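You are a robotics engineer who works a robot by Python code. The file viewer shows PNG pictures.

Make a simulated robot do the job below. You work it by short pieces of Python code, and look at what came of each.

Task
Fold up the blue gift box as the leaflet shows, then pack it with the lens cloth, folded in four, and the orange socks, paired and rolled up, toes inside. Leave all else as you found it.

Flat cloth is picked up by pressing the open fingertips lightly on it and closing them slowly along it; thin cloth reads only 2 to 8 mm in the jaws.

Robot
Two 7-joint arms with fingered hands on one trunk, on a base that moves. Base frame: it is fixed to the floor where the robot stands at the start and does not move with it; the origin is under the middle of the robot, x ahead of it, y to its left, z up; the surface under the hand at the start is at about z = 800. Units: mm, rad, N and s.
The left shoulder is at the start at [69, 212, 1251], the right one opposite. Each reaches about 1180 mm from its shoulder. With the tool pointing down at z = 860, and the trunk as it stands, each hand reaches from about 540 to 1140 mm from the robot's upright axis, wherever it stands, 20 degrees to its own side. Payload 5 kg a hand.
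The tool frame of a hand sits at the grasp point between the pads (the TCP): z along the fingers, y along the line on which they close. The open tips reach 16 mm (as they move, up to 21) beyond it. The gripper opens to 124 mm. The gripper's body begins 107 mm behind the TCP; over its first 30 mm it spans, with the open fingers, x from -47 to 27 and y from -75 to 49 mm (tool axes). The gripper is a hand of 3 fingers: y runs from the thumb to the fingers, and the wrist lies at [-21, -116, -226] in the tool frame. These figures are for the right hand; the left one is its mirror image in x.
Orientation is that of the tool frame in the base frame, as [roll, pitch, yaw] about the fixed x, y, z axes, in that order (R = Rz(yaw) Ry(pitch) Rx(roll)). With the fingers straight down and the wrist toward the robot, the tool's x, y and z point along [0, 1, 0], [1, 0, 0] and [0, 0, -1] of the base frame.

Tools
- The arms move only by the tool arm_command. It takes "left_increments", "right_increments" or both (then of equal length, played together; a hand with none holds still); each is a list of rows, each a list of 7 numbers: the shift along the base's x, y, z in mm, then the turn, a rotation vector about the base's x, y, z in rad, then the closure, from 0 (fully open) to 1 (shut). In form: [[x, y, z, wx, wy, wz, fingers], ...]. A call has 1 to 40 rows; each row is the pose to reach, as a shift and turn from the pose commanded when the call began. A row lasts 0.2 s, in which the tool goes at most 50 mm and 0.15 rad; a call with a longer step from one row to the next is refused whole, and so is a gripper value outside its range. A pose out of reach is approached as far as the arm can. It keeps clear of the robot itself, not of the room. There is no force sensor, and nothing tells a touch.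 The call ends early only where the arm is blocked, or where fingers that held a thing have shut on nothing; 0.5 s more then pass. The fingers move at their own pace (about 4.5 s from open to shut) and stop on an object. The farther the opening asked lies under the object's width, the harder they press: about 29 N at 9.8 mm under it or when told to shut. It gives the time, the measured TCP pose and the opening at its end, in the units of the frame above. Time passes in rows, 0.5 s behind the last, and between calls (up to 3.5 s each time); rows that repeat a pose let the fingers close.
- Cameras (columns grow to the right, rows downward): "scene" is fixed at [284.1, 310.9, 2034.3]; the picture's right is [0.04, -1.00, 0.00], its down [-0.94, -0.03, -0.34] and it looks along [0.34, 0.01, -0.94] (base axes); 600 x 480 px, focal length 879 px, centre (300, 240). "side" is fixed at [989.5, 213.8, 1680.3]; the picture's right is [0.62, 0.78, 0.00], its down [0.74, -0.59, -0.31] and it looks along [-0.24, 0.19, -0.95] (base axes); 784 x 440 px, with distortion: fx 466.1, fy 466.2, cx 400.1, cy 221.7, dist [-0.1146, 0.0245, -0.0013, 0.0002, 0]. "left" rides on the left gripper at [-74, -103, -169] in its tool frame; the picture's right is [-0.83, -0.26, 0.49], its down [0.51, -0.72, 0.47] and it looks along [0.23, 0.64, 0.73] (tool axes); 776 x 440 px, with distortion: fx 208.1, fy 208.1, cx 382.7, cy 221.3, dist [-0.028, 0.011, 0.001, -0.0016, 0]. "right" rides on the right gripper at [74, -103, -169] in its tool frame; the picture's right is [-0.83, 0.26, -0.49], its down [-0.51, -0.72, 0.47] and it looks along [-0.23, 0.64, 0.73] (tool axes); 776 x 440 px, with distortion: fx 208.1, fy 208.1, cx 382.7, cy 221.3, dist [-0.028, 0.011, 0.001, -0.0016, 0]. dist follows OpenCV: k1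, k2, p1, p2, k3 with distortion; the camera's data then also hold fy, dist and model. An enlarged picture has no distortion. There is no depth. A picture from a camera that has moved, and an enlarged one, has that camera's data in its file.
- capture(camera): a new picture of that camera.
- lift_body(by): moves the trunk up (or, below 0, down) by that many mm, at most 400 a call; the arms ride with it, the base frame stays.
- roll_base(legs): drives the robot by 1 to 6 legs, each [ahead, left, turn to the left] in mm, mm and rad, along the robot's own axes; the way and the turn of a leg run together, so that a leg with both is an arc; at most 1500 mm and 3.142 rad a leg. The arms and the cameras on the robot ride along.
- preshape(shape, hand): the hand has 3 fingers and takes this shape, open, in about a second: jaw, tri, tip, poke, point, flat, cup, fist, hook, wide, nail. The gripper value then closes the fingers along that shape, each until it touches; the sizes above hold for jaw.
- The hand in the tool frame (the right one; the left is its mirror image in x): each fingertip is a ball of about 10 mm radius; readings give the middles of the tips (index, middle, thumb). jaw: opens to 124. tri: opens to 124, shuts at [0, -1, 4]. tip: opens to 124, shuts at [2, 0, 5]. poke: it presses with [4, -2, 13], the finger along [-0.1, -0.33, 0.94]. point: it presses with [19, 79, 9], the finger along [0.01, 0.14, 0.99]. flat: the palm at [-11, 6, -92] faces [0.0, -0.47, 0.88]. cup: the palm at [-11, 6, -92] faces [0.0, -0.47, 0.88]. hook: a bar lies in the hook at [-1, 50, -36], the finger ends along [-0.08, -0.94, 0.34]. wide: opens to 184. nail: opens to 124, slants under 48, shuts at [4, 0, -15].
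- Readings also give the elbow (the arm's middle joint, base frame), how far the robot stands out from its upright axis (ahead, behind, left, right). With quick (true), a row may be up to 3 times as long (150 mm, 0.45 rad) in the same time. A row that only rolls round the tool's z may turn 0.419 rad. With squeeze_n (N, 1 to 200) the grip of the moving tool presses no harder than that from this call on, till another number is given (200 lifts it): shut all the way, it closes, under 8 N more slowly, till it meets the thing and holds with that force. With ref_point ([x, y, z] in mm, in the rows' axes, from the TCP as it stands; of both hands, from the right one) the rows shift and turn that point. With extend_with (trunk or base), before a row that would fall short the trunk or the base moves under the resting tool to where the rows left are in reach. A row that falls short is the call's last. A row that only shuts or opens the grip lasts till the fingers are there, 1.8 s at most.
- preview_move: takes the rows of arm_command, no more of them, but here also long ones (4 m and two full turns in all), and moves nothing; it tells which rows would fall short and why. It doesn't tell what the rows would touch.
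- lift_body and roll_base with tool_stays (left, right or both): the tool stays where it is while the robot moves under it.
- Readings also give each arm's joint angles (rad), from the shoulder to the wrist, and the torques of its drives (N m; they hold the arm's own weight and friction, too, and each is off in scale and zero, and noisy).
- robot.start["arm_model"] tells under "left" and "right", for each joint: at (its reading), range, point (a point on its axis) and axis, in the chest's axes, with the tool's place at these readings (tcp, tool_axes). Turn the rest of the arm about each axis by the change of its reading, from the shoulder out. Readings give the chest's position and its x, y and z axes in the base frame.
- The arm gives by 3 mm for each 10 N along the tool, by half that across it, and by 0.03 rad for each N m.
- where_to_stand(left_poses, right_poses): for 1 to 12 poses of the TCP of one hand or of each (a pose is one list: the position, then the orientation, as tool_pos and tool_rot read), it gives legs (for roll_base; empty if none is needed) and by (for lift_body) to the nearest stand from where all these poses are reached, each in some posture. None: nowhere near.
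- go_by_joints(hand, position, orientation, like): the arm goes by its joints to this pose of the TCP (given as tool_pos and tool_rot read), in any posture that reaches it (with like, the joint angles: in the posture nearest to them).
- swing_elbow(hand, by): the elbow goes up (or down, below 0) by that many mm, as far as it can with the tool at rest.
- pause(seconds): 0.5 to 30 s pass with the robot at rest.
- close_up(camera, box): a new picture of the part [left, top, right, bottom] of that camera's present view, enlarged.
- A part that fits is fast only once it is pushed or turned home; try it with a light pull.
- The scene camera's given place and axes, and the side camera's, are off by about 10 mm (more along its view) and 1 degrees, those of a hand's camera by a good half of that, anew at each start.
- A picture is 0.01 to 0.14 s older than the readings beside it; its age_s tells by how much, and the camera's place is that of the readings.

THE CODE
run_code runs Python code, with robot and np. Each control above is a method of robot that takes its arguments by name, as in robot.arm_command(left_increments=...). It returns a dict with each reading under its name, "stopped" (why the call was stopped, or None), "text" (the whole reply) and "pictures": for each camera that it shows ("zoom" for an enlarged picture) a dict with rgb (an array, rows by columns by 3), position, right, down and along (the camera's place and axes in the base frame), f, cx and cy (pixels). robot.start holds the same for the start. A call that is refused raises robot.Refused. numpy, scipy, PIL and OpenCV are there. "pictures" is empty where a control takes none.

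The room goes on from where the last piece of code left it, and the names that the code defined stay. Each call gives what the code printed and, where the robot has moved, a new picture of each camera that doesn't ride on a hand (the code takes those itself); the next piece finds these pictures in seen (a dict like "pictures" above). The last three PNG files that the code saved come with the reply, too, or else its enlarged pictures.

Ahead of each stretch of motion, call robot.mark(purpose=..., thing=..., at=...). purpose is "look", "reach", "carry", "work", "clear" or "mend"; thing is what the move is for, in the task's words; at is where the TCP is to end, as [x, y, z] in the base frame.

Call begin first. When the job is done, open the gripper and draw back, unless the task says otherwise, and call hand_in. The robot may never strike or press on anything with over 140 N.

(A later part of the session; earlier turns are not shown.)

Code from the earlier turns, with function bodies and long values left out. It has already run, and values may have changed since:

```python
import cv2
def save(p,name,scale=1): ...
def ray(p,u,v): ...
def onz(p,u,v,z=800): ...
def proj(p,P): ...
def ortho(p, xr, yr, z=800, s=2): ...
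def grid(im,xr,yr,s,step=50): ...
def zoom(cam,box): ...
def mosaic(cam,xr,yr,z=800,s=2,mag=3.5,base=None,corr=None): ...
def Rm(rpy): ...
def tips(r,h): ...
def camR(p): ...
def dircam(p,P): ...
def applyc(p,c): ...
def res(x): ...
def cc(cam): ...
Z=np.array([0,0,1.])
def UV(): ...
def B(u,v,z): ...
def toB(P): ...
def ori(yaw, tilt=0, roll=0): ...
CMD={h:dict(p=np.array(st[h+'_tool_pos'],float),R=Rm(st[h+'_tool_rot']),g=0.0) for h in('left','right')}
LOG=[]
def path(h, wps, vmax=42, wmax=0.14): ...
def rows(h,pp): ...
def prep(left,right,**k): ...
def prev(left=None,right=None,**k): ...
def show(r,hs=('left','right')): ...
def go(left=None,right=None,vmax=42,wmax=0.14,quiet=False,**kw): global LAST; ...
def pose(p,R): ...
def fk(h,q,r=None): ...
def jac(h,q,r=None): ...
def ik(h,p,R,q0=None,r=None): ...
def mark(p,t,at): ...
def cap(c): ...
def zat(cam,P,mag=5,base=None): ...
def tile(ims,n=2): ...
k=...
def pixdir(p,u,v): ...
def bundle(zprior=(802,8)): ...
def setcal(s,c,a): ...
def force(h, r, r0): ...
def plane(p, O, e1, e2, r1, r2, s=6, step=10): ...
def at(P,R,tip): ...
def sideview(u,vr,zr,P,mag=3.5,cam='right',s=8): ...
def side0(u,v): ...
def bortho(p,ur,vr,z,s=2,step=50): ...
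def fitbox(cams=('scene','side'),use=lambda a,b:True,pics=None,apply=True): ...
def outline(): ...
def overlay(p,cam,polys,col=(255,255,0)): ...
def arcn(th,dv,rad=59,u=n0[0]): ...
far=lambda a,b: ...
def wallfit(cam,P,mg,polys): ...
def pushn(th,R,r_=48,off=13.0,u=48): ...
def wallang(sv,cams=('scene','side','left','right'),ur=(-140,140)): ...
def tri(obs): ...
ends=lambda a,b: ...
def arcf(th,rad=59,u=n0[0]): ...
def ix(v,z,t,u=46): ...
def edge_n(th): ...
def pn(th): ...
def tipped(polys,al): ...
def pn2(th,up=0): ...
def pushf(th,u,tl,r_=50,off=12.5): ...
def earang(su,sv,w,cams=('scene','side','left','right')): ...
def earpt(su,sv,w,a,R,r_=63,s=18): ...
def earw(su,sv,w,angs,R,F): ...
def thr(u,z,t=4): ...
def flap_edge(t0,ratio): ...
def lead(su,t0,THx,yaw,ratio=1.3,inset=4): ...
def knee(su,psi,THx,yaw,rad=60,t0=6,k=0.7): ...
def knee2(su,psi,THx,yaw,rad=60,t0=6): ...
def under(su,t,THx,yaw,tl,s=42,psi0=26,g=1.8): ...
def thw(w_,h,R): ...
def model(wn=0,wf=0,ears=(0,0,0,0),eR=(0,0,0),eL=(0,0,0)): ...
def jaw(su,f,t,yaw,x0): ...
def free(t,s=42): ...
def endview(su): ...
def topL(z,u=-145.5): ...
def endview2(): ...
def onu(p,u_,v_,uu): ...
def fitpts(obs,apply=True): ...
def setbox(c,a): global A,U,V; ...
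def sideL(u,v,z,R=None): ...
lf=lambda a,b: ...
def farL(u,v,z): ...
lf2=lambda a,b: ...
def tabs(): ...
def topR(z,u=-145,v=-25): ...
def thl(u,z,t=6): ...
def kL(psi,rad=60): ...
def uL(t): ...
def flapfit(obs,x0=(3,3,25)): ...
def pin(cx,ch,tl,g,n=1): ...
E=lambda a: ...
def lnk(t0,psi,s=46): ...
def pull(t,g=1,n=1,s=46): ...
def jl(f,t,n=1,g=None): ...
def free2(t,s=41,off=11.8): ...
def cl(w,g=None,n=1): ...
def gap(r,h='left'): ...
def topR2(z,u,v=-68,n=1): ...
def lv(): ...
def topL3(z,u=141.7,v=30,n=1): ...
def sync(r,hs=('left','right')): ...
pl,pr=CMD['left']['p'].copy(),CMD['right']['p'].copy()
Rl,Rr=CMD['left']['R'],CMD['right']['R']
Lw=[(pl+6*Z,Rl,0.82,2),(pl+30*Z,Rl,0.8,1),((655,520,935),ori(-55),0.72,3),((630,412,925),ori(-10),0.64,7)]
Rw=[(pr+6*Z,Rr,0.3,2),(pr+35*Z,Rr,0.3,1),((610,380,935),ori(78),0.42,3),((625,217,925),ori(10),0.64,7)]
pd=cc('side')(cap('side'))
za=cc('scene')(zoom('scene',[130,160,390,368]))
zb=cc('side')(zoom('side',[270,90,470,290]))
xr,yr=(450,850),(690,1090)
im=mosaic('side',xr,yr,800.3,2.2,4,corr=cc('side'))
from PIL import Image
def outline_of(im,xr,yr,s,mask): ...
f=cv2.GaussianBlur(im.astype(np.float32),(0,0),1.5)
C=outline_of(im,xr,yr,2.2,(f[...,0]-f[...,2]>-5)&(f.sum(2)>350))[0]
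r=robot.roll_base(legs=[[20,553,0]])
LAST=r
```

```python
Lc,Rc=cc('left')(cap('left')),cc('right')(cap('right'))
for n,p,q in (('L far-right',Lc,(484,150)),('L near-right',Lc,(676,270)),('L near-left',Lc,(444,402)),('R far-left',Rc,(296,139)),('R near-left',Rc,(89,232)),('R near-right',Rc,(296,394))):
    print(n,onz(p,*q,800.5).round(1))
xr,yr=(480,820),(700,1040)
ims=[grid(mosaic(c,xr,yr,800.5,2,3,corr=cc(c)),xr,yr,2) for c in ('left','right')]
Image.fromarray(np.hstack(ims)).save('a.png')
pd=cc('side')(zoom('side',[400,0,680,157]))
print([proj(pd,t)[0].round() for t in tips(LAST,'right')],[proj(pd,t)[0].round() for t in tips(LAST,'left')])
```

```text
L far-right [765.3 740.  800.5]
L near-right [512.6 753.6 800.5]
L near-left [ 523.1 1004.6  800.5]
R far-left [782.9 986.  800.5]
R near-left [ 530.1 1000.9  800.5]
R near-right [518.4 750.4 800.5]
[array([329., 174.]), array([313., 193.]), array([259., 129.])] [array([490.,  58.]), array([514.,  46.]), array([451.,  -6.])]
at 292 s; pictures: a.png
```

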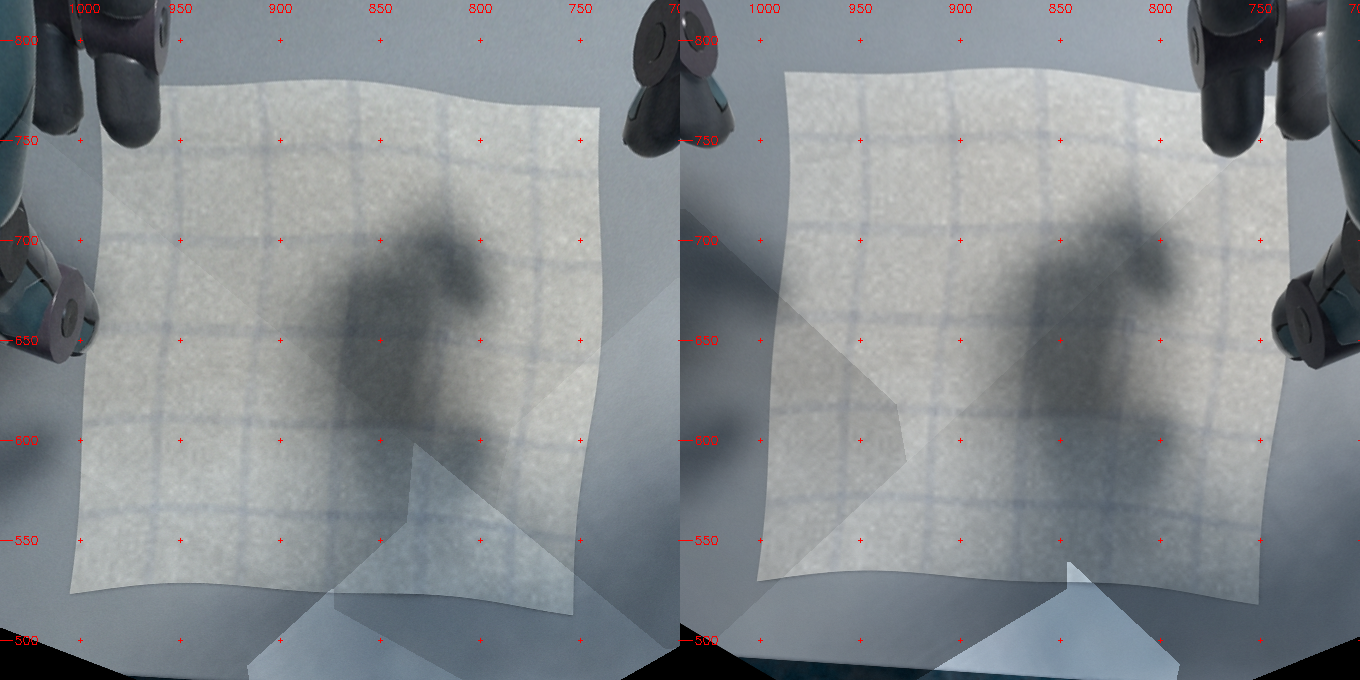

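```python
RLc,RRc=ori(-7),ori(3)
PL,PR=np.array([652,965.]),np.array([647,767.])
mark('reach','lens cloth: both ends of its middle line',[*PL,813])
r0=LAST
r=go(left=[([*PL,850],RLc,.64,2),([*PL,824],RLc,.64,2),([*PL,813.5],RLc,.64,2)],right=[([*PR,850],RRc,.64,2),([*PR,824],RRc,.64,2),([*PR,812],RRc,.64,2)])
def hv(mag=4,dz=0):
    l,r_=np.array(LAST['left_tool_pos'])+dz*Z,np.array(LAST['right_tool_pos'])+dz*Z
    return tile([zat('left',l-10*Z,mag),zat('right',r_-10*Z,mag),zat('right',l-10*Z,mag),zat('side',(l+r_)/2,3.5)])
hv().save('a.png')
```

```text
t 293.4
left [652.5, 964.5, 816.2] err [ 0.5 -0.5  2.7] [ 0.005 -0.002 -0.004] w 44.1 tips [[-7.8, 32.5, 5.0], [16.0, 32.3, 4.6], [0.4, -32.1, 2.6]] 
   q [0.59, 1.152, -0.34, 2.016, 0.82, -1.0, 0.494] tau [16.31, 27.82, 11.05, 5.74, -1.03, 0.47, 0.07]
right [647.4, 766.2, 814.6] err [ 0.4 -0.8  2.6] [ 0.002  0.001 -0.   ] w 46.1 tips [[7.7, 31.6, 5.5], [-15.9, 32.5, 4.6], [0.4, -32.8, 2.1]] 
   q [1.766, 0.159, -1.756, 1.789, 0.616, -1.48, 1.716] tau [37.34, -3.57, 14.88, 4.48, -0.61, -0.14, -0.05]
at 293 s; pictures: scene, side, a.png
```

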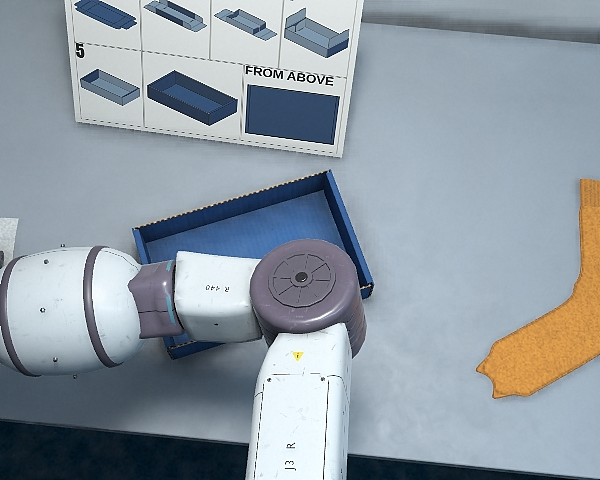

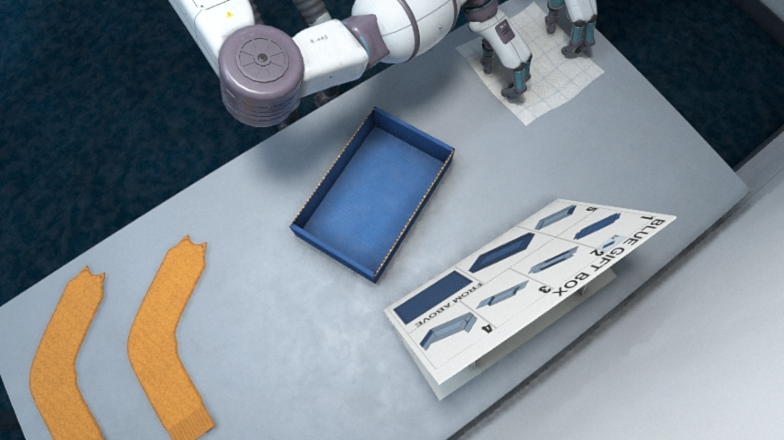

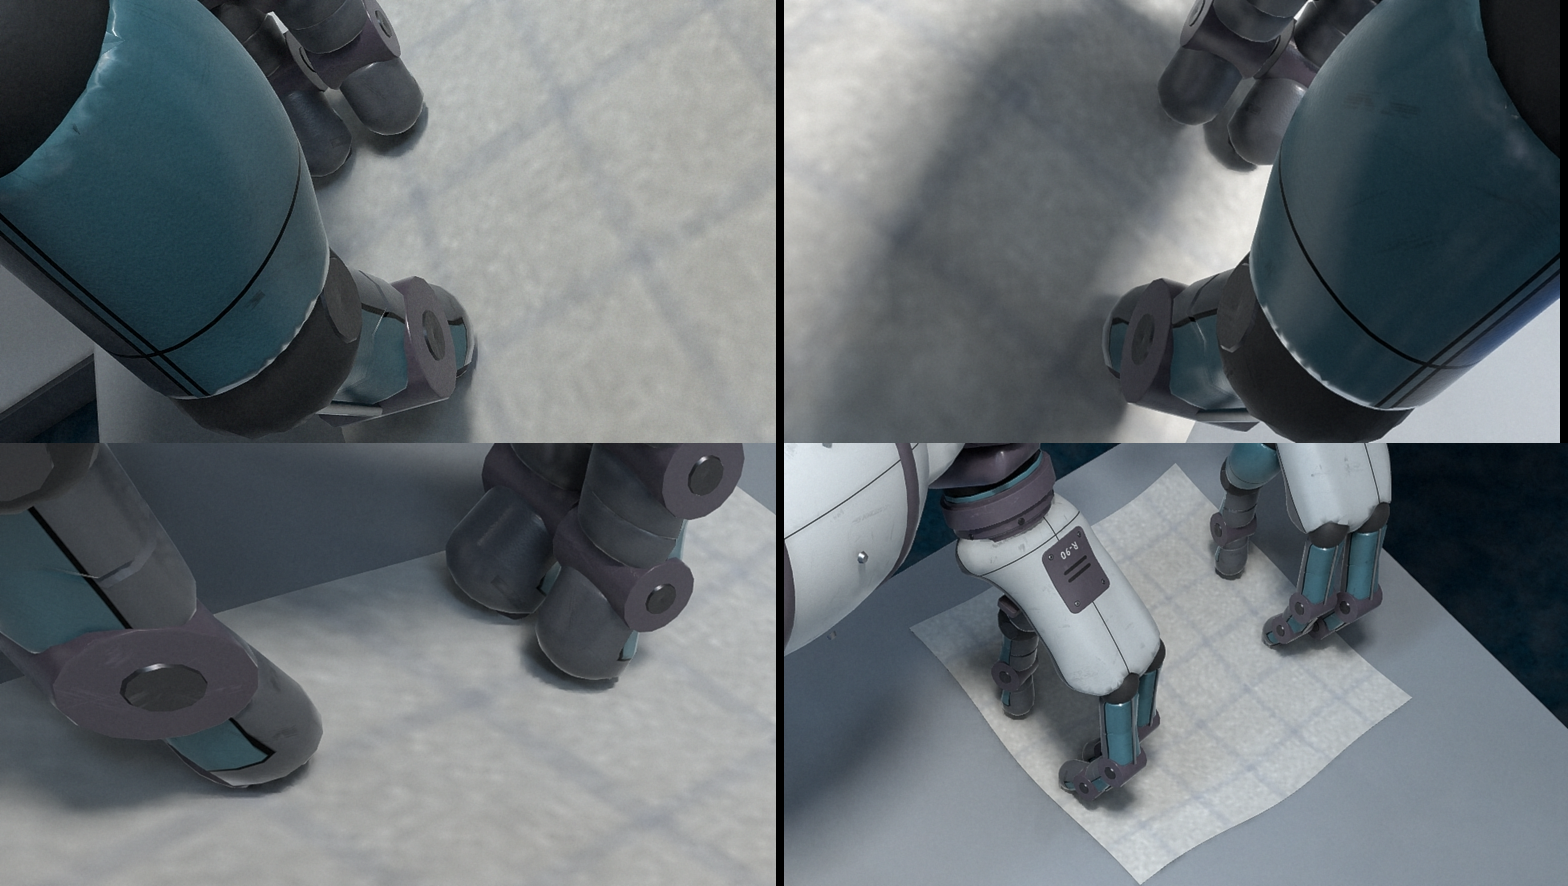

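```python
mark('work','lens cloth: pinch its middle line',[*PL,813])
r=go(left=[([*PL,813],RLc,1,12),(None,None,1,1)],right=[([*PR,811.5],RRc,1,12),(None,None,1,1)],squeeze_n=20)
hv().save('a.png')
```

```text
t 297.1
left [652.0, 964.1, 815.3] err [ 0.  -0.9  2.3] [ 0.003 -0.002 -0.004] w 5.8 tips [[-7.9, 9.9, 4.1], [15.1, 9.1, 3.0], [-0.9, -1.9, -0.6]] 
   q [0.588, 1.152, -0.34, 2.018, 0.819, -0.997, 0.496] tau [16.54, 28.67, 12.06, 5.64, -1.21, 0.53, 0.0]
right [647.3, 766.7, 813.9] err [ 0.3 -0.3  2.4] [ 0.004 -0.003  0.002] w 6.4 tips [[8.3, 11.0, 4.6], [-15.6, 9.3, 2.1], [-0.2, -1.6, 0.0]] 
   q [1.765, 0.159, -1.758, 1.789, 0.613, -1.478, 1.717] tau [37.26, -3.24, 14.78, 3.97, -0.64, -0.43, -0.06]
at 297 s; pictures: scene, side, a.png
```

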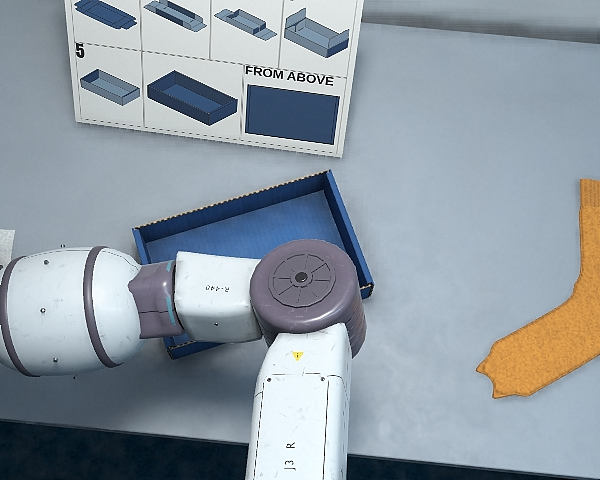

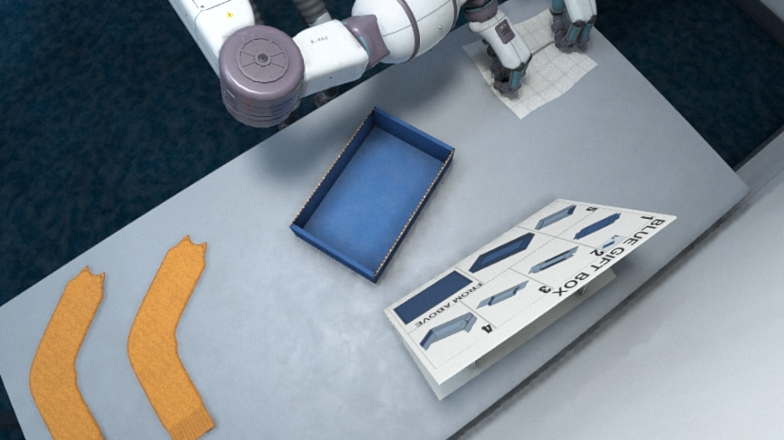

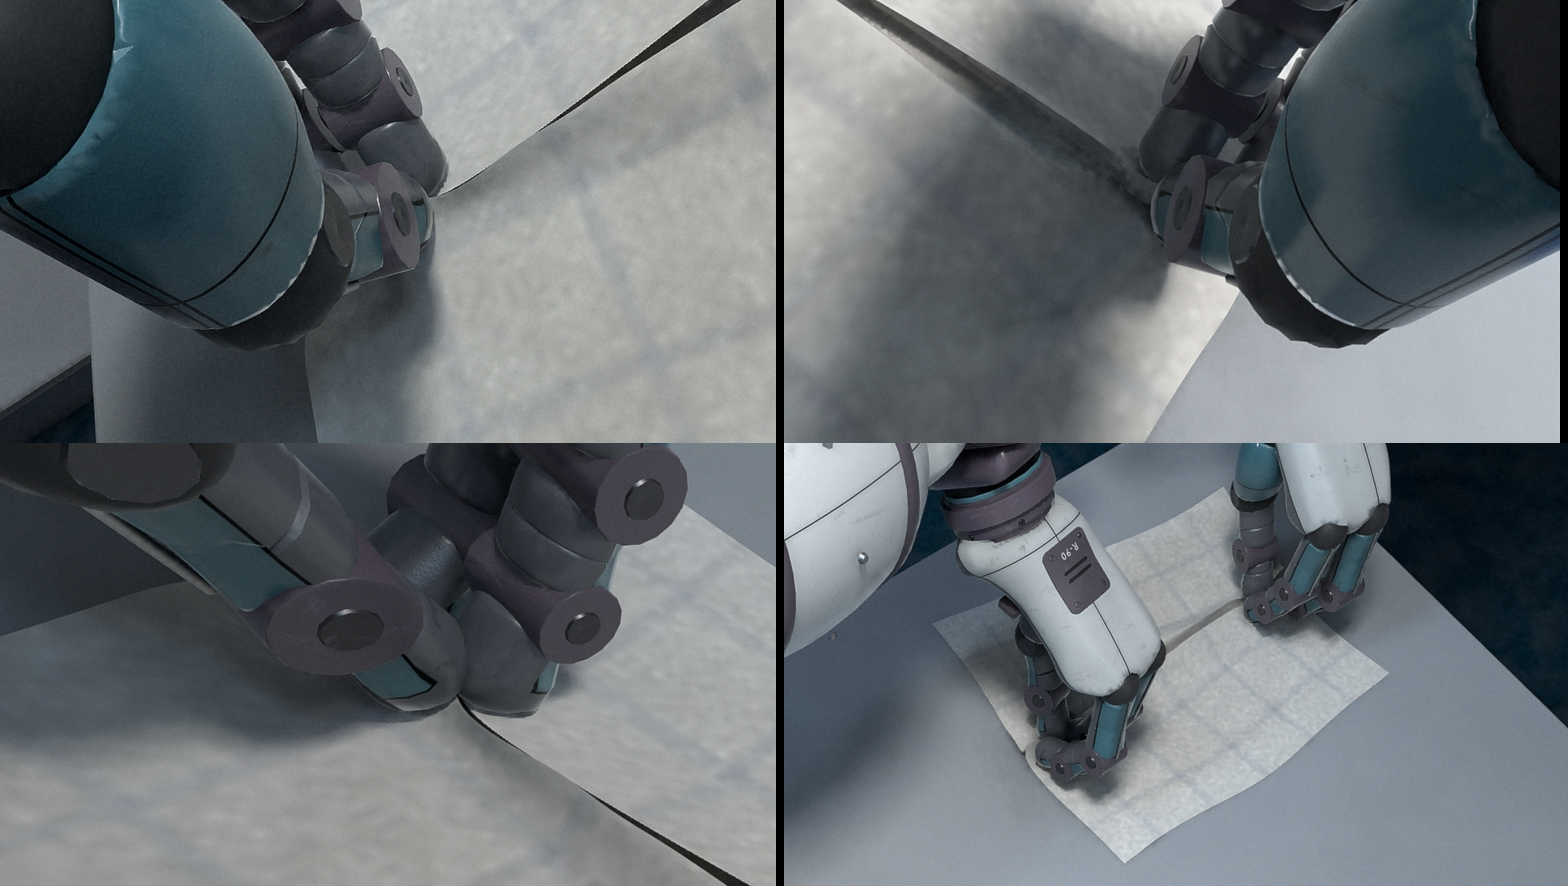

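```python
mark('work','lens cloth: fold it in half',[735,965,945])
r=go(left=[([*PL,825],RLc,1,2),([*PL,865],RLc,1,3)],right=[([*PR,824],RRc,1,2),([*PR,864],RRc,1,3)])
hv(3,-15).save('a.png')
```

```text
t 299.2
left [652.2, 964.2, 865.1] err [ 0.2 -0.8  0.1] [ 0.003 -0.001 -0.004] w 5.5 tips [[-9.2, 9.2, 4.0], [15.1, 9.1, 3.0], [-0.9, -1.9, -0.6]] 
   q [0.627, 1.194, -0.309, 2.061, 0.887, -1.059, 0.504] tau [19.74, 29.04, 14.06, 5.6, -1.35, 1.27, 0.08]
right [647.8, 765.9, 864.1] err [ 0.8 -1.1  0.1] [ 0.002 -0.    -0.   ] w 6.1 tips [[9.0, 10.0, 3.5], [-15.6, 9.3, 2.1], [-1.4, -1.2, -0.5]] 
   q [1.813, 0.169, -1.707, 1.834, 0.677, -1.529, 1.696] tau [39.43, -3.37, 18.01, 4.05, -1.21, -0.04, 0.05]
at 299 s; pictures: scene, side, a.png
```

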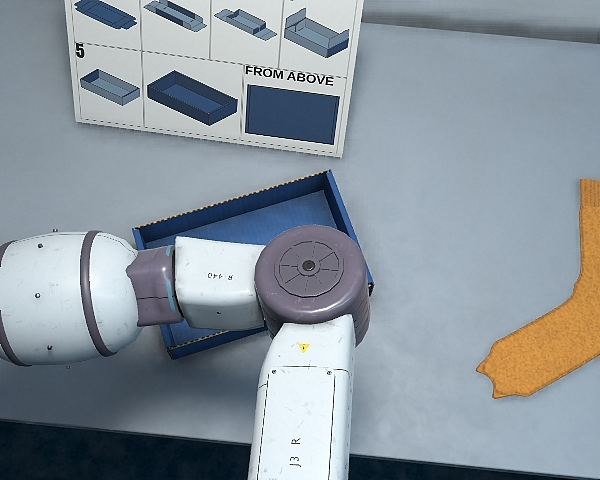

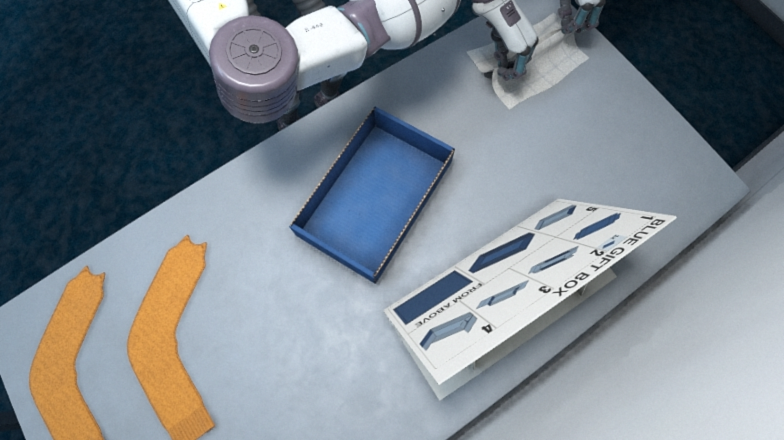

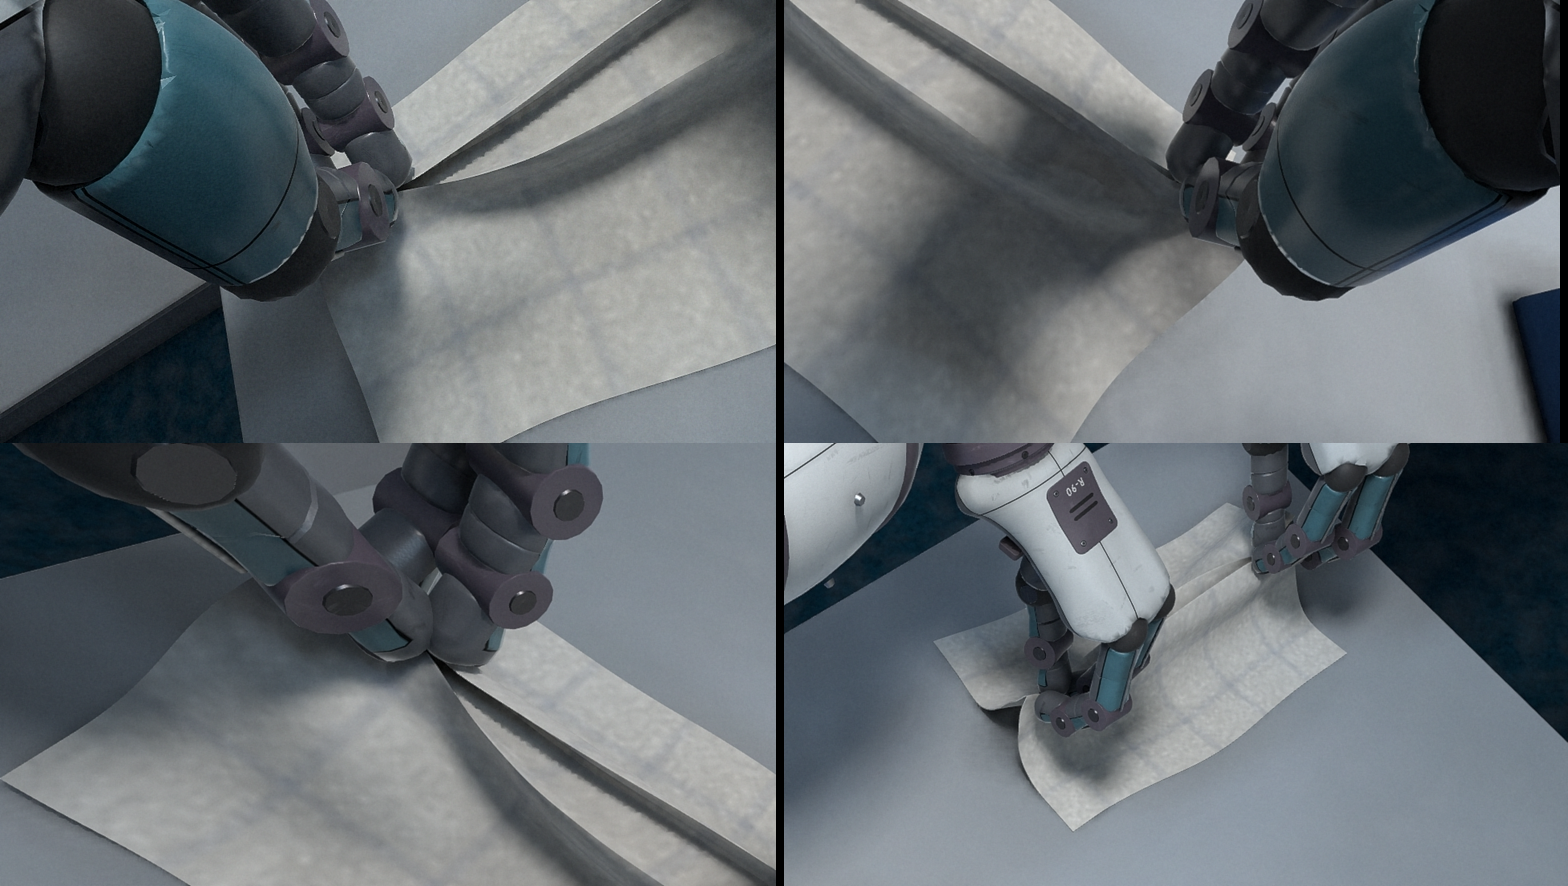

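```python
def both(x,z,t=0,g=1,n=1,sp=1.5):
    return ([x+2.5,965+sp,z+1],ori(-7,t),g,n),([x-2.5,767-sp,z],ori(3,t),g,n)
def go2(ws,**k):
    w=[both(*a) for a in ws]; return go(left=[a for a,b in w],right=[b for a,b in w],**k)
r=go2([(665,895,0,1,2),(700,925,0,1,2),(722,930,0,1,2)])
hv(2,-50).save('a.png')
```

```text
t 300.9
left [725.6, 965.6, 931.4] err [ 1.1 -0.9  0.4] [ 0.002  0.001 -0.004] w 5.5 tips [[-9.2, 9.2, 4.0], [15.1, 9.1, 3.0], [-0.9, -1.9, -0.6]] 
   q [0.927, 1.072, -0.377, 1.927, 0.955, -1.246, 0.386] tau [25.04, 26.95, 15.09, 5.59, -1.54, 1.3, 0.05]
right [720.8, 764.2, 931.0] err [ 1.3 -1.3  1. ] [ 0.002  0.002 -0.   ] w 6.1 tips [[9.0, 10.0, 3.5], [-15.6, 9.3, 2.1], [-1.4, -1.2, -0.5]] 
   q [1.897, 0.175, -1.621, 1.714, 0.785, -1.485, 1.546] tau [42.22, -2.84, 17.93, 2.54, -1.14, -0.05, 0.02]
at 302 s; pictures: scene, side, a.png
```

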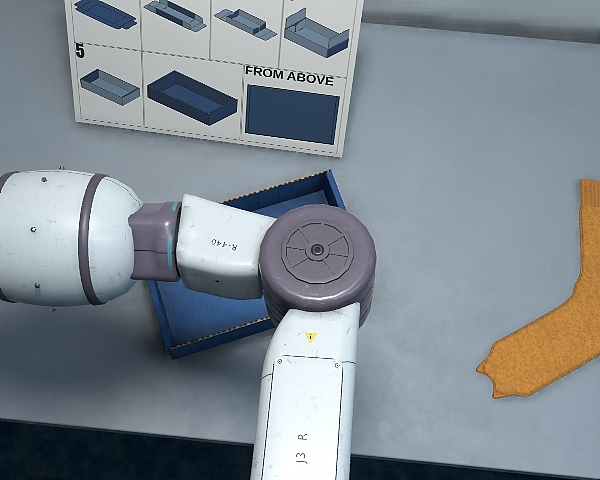

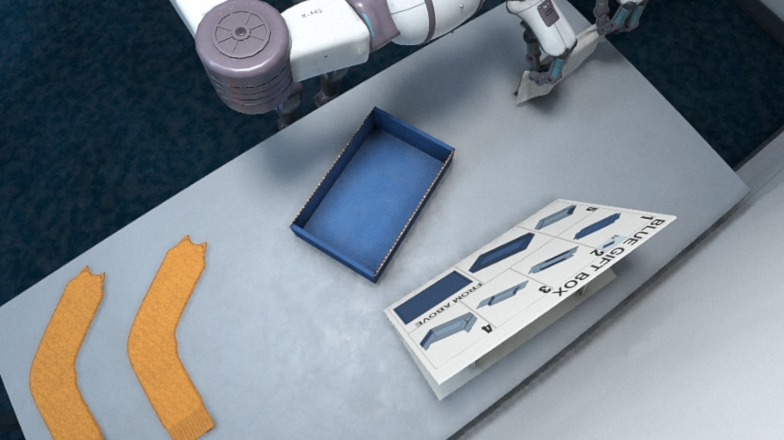

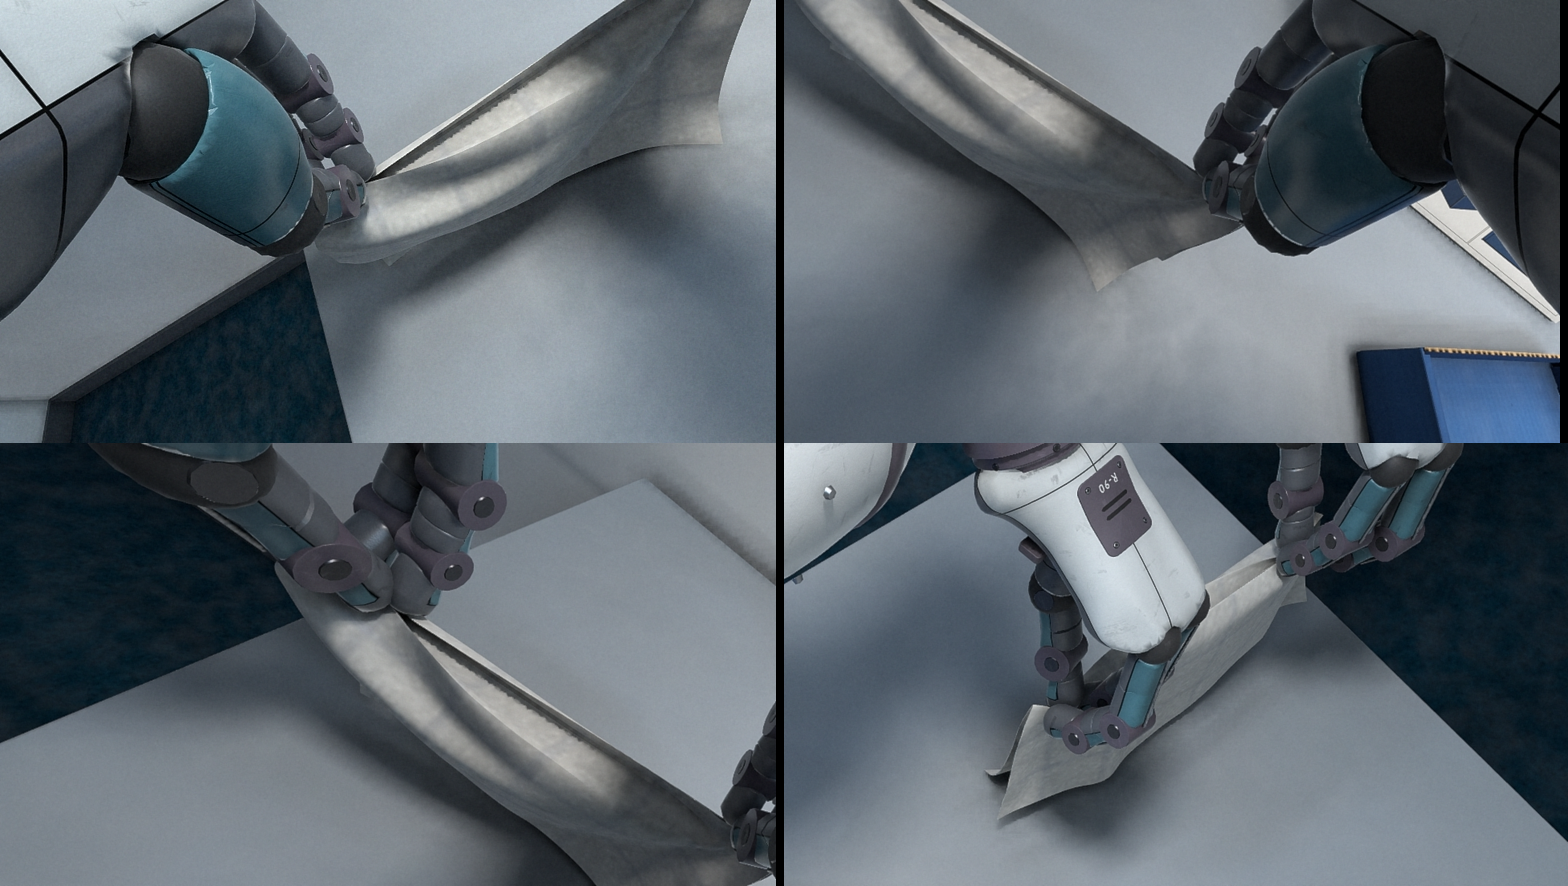

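```python
r=go2([(706,921,1),(686,906,4),(666,888,8),(646,868,12),(627,848,16),(610,831,19),(598,820,20),(592,817,20)])
hv(2,0).save('a.png')
```

```text
t 304.4
left [594.8, 965.9, 818.1] err [ 0.3 -0.6  0.1] [ 0.003 -0.002  0.001] w 5.5 tips [[-8.2, 9.3, 3.7], [15.1, 9.1, 3.0], [-0.9, -1.9, -0.6]] 
   q [-0.063, 1.206, 0.063, 2.196, 0.291, -0.565, 0.897] tau [10.65, 26.84, 12.12, 8.16, -1.43, 1.03, 0.1]
right [590.2, 764.1, 817.5] err [ 0.7 -1.4  0.5] [-0.002 -0.004 -0.001] w 5.8 tips [[9.0, 10.0, 3.5], [-16.4, 7.1, 2.3], [-0.9, -1.5, -1.2]] 
   q [1.747, 0.101, -1.937, 1.974, 0.225, -1.735, 1.965] tau [34.75, -4.22, 15.41, 5.7, -1.41, -0.55, 0.06]
at 304 s; pictures: scene, side, a.png
```

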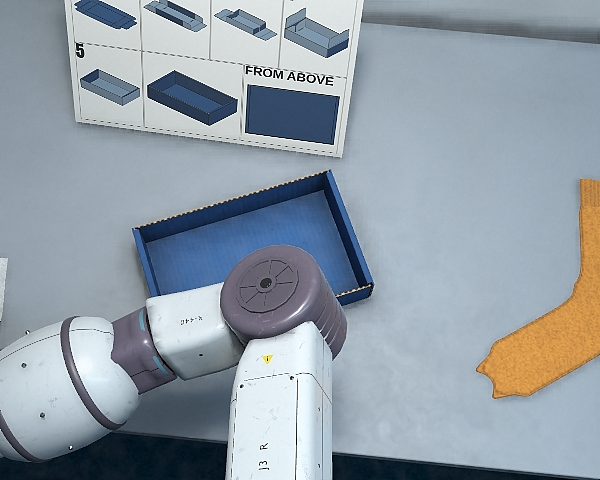

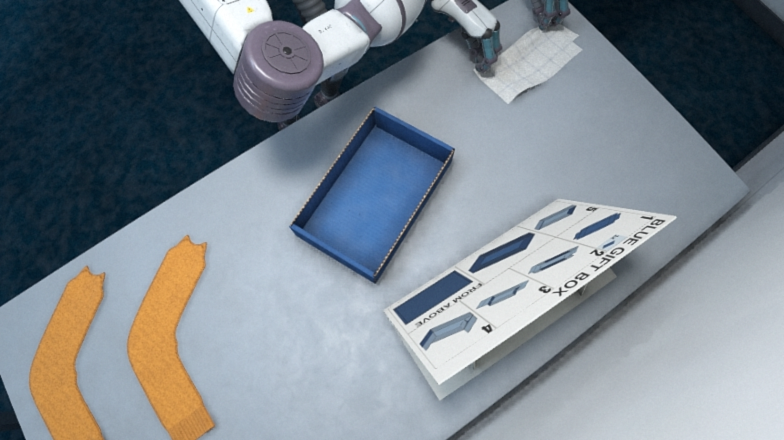

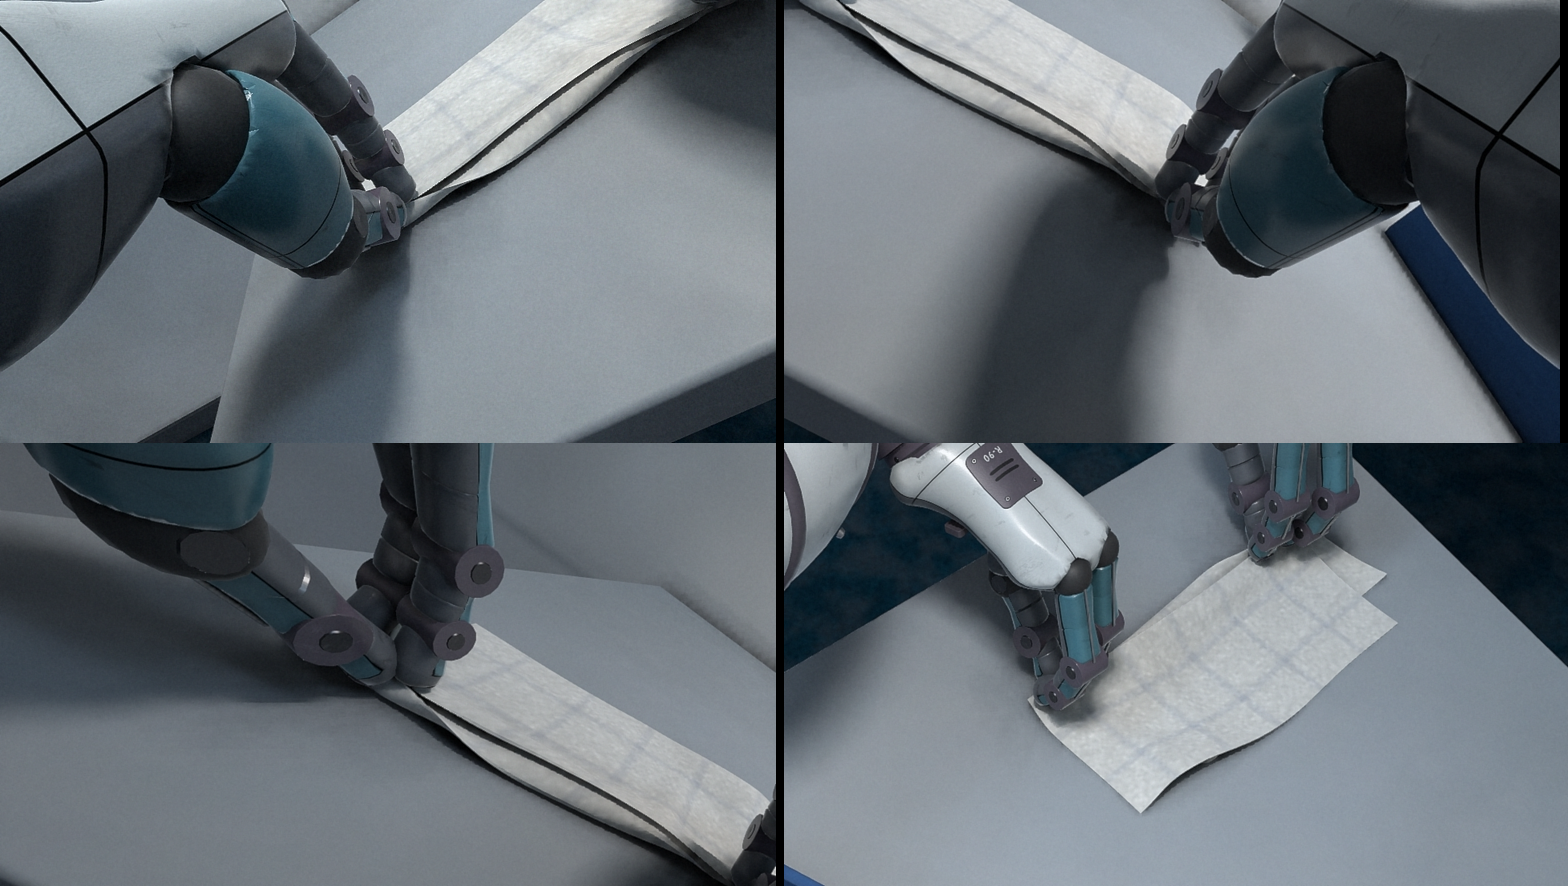

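```python
mark('clear','lens cloth',[600,965,890])
r=go2([(592,818,20,.86,3),(592,830,18,.82,1),(595,865,12,.8,1),(600,895,6,.8,1)])
xr,yr=(520,780),(700,1030)
def cview(xr,yr,cams=('left','right','side'),s=2,z=803):
    Image.fromarray(np.hstack([grid(mosaic(c,xr,yr,z,s,3,corr=cc(c)),xr,yr,s) for c in cams])).save('a.png')
cview(xr,yr,('left','side'),2.3)
P=np.array([630,868,803.]); tile([zat('left',P,2),zat('right',P,2)]).save('b.png')
```

```text
t 306.8
left [602.6, 965.3, 896.5] err [ 0.1 -1.2  0.5] [-0.004  0.001  0.003] w 26.1 tips [[-9.4, 21.9, 5.3], [15.3, 22.3, 5.0], [0.4, -23.7, 3.0]] 
   q [-0.016, 1.593, 0.103, 2.227, 0.745, -0.696, 0.934] tau [15.52, 28.13, 13.85, 1.97, -1.66, 1.07, 0.09]
right [597.9, 764.4, 896.0] err [ 0.4 -1.1  1. ] [ 0.003  0.    -0.005] w 24.9 tips [[9.4, 22.7, 4.5], [-14.8, 22.2, 5.1], [0.2, -23.2, 4.9]] 
   q [1.826, 0.157, -1.714, 1.995, 0.588, -1.682, 1.806] tau [36.22, -3.46, 17.21, 3.49, -1.36, -0.18, 0.11]
at 307 s; pictures: scene, side, a.png, b.png
```

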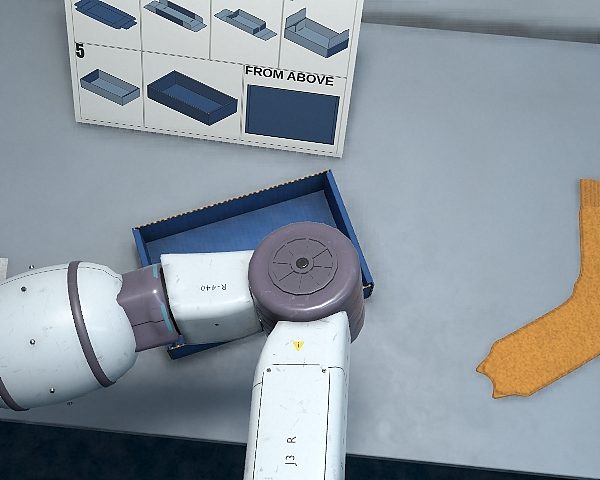

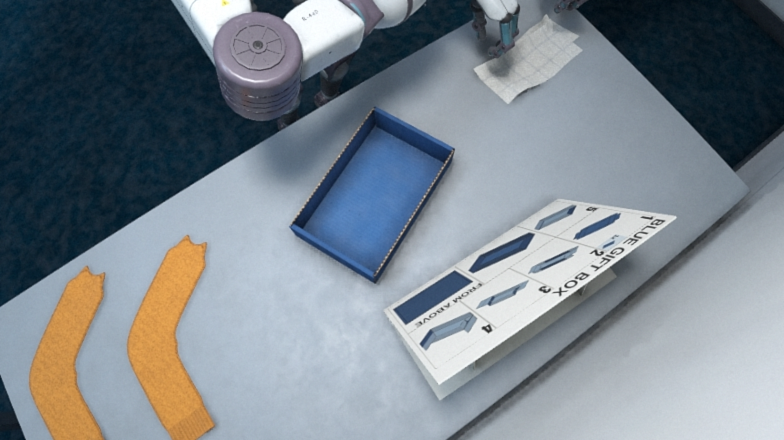

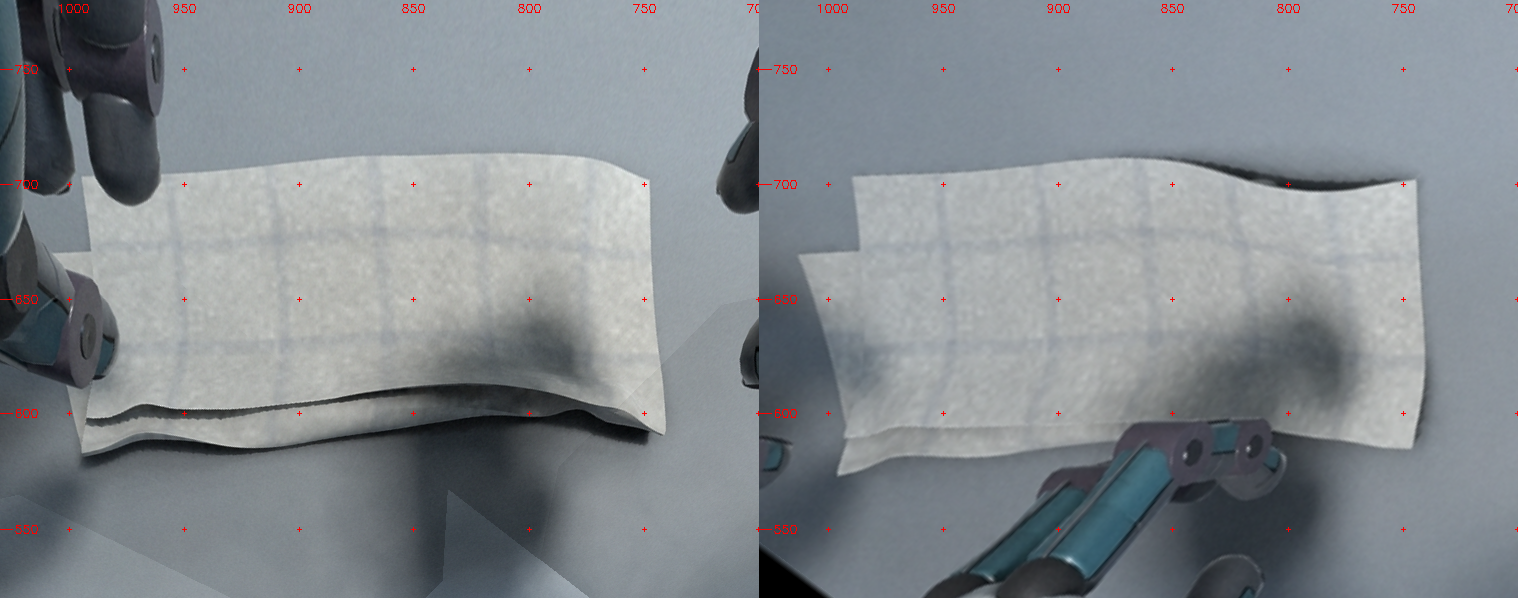

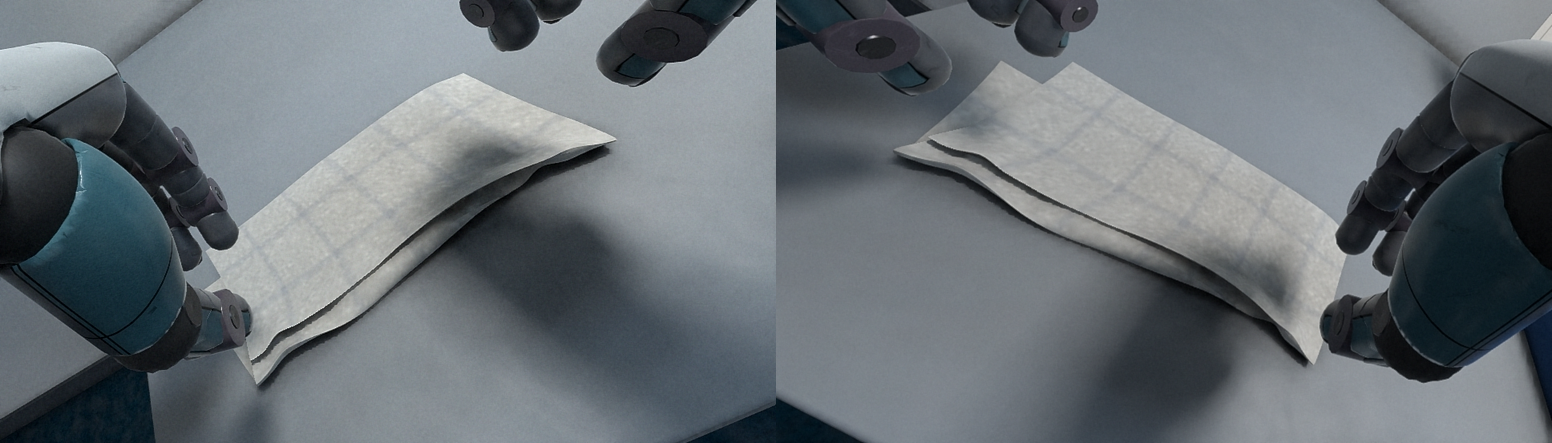

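```python
tile([zat('side',(690,790,803),10),zat('side',(680,975,803),10),zat('left',(650,760,803),6),zat('right',(640,985,803),6)]).save('a.png')
tile([zat('left',(600,790,803),5),zat('right',(600,940,803),5),zat('scene',(650,745,803),6)]).save('b.png')
```

```text
at 307 s; pictures: a.png, b.png
```

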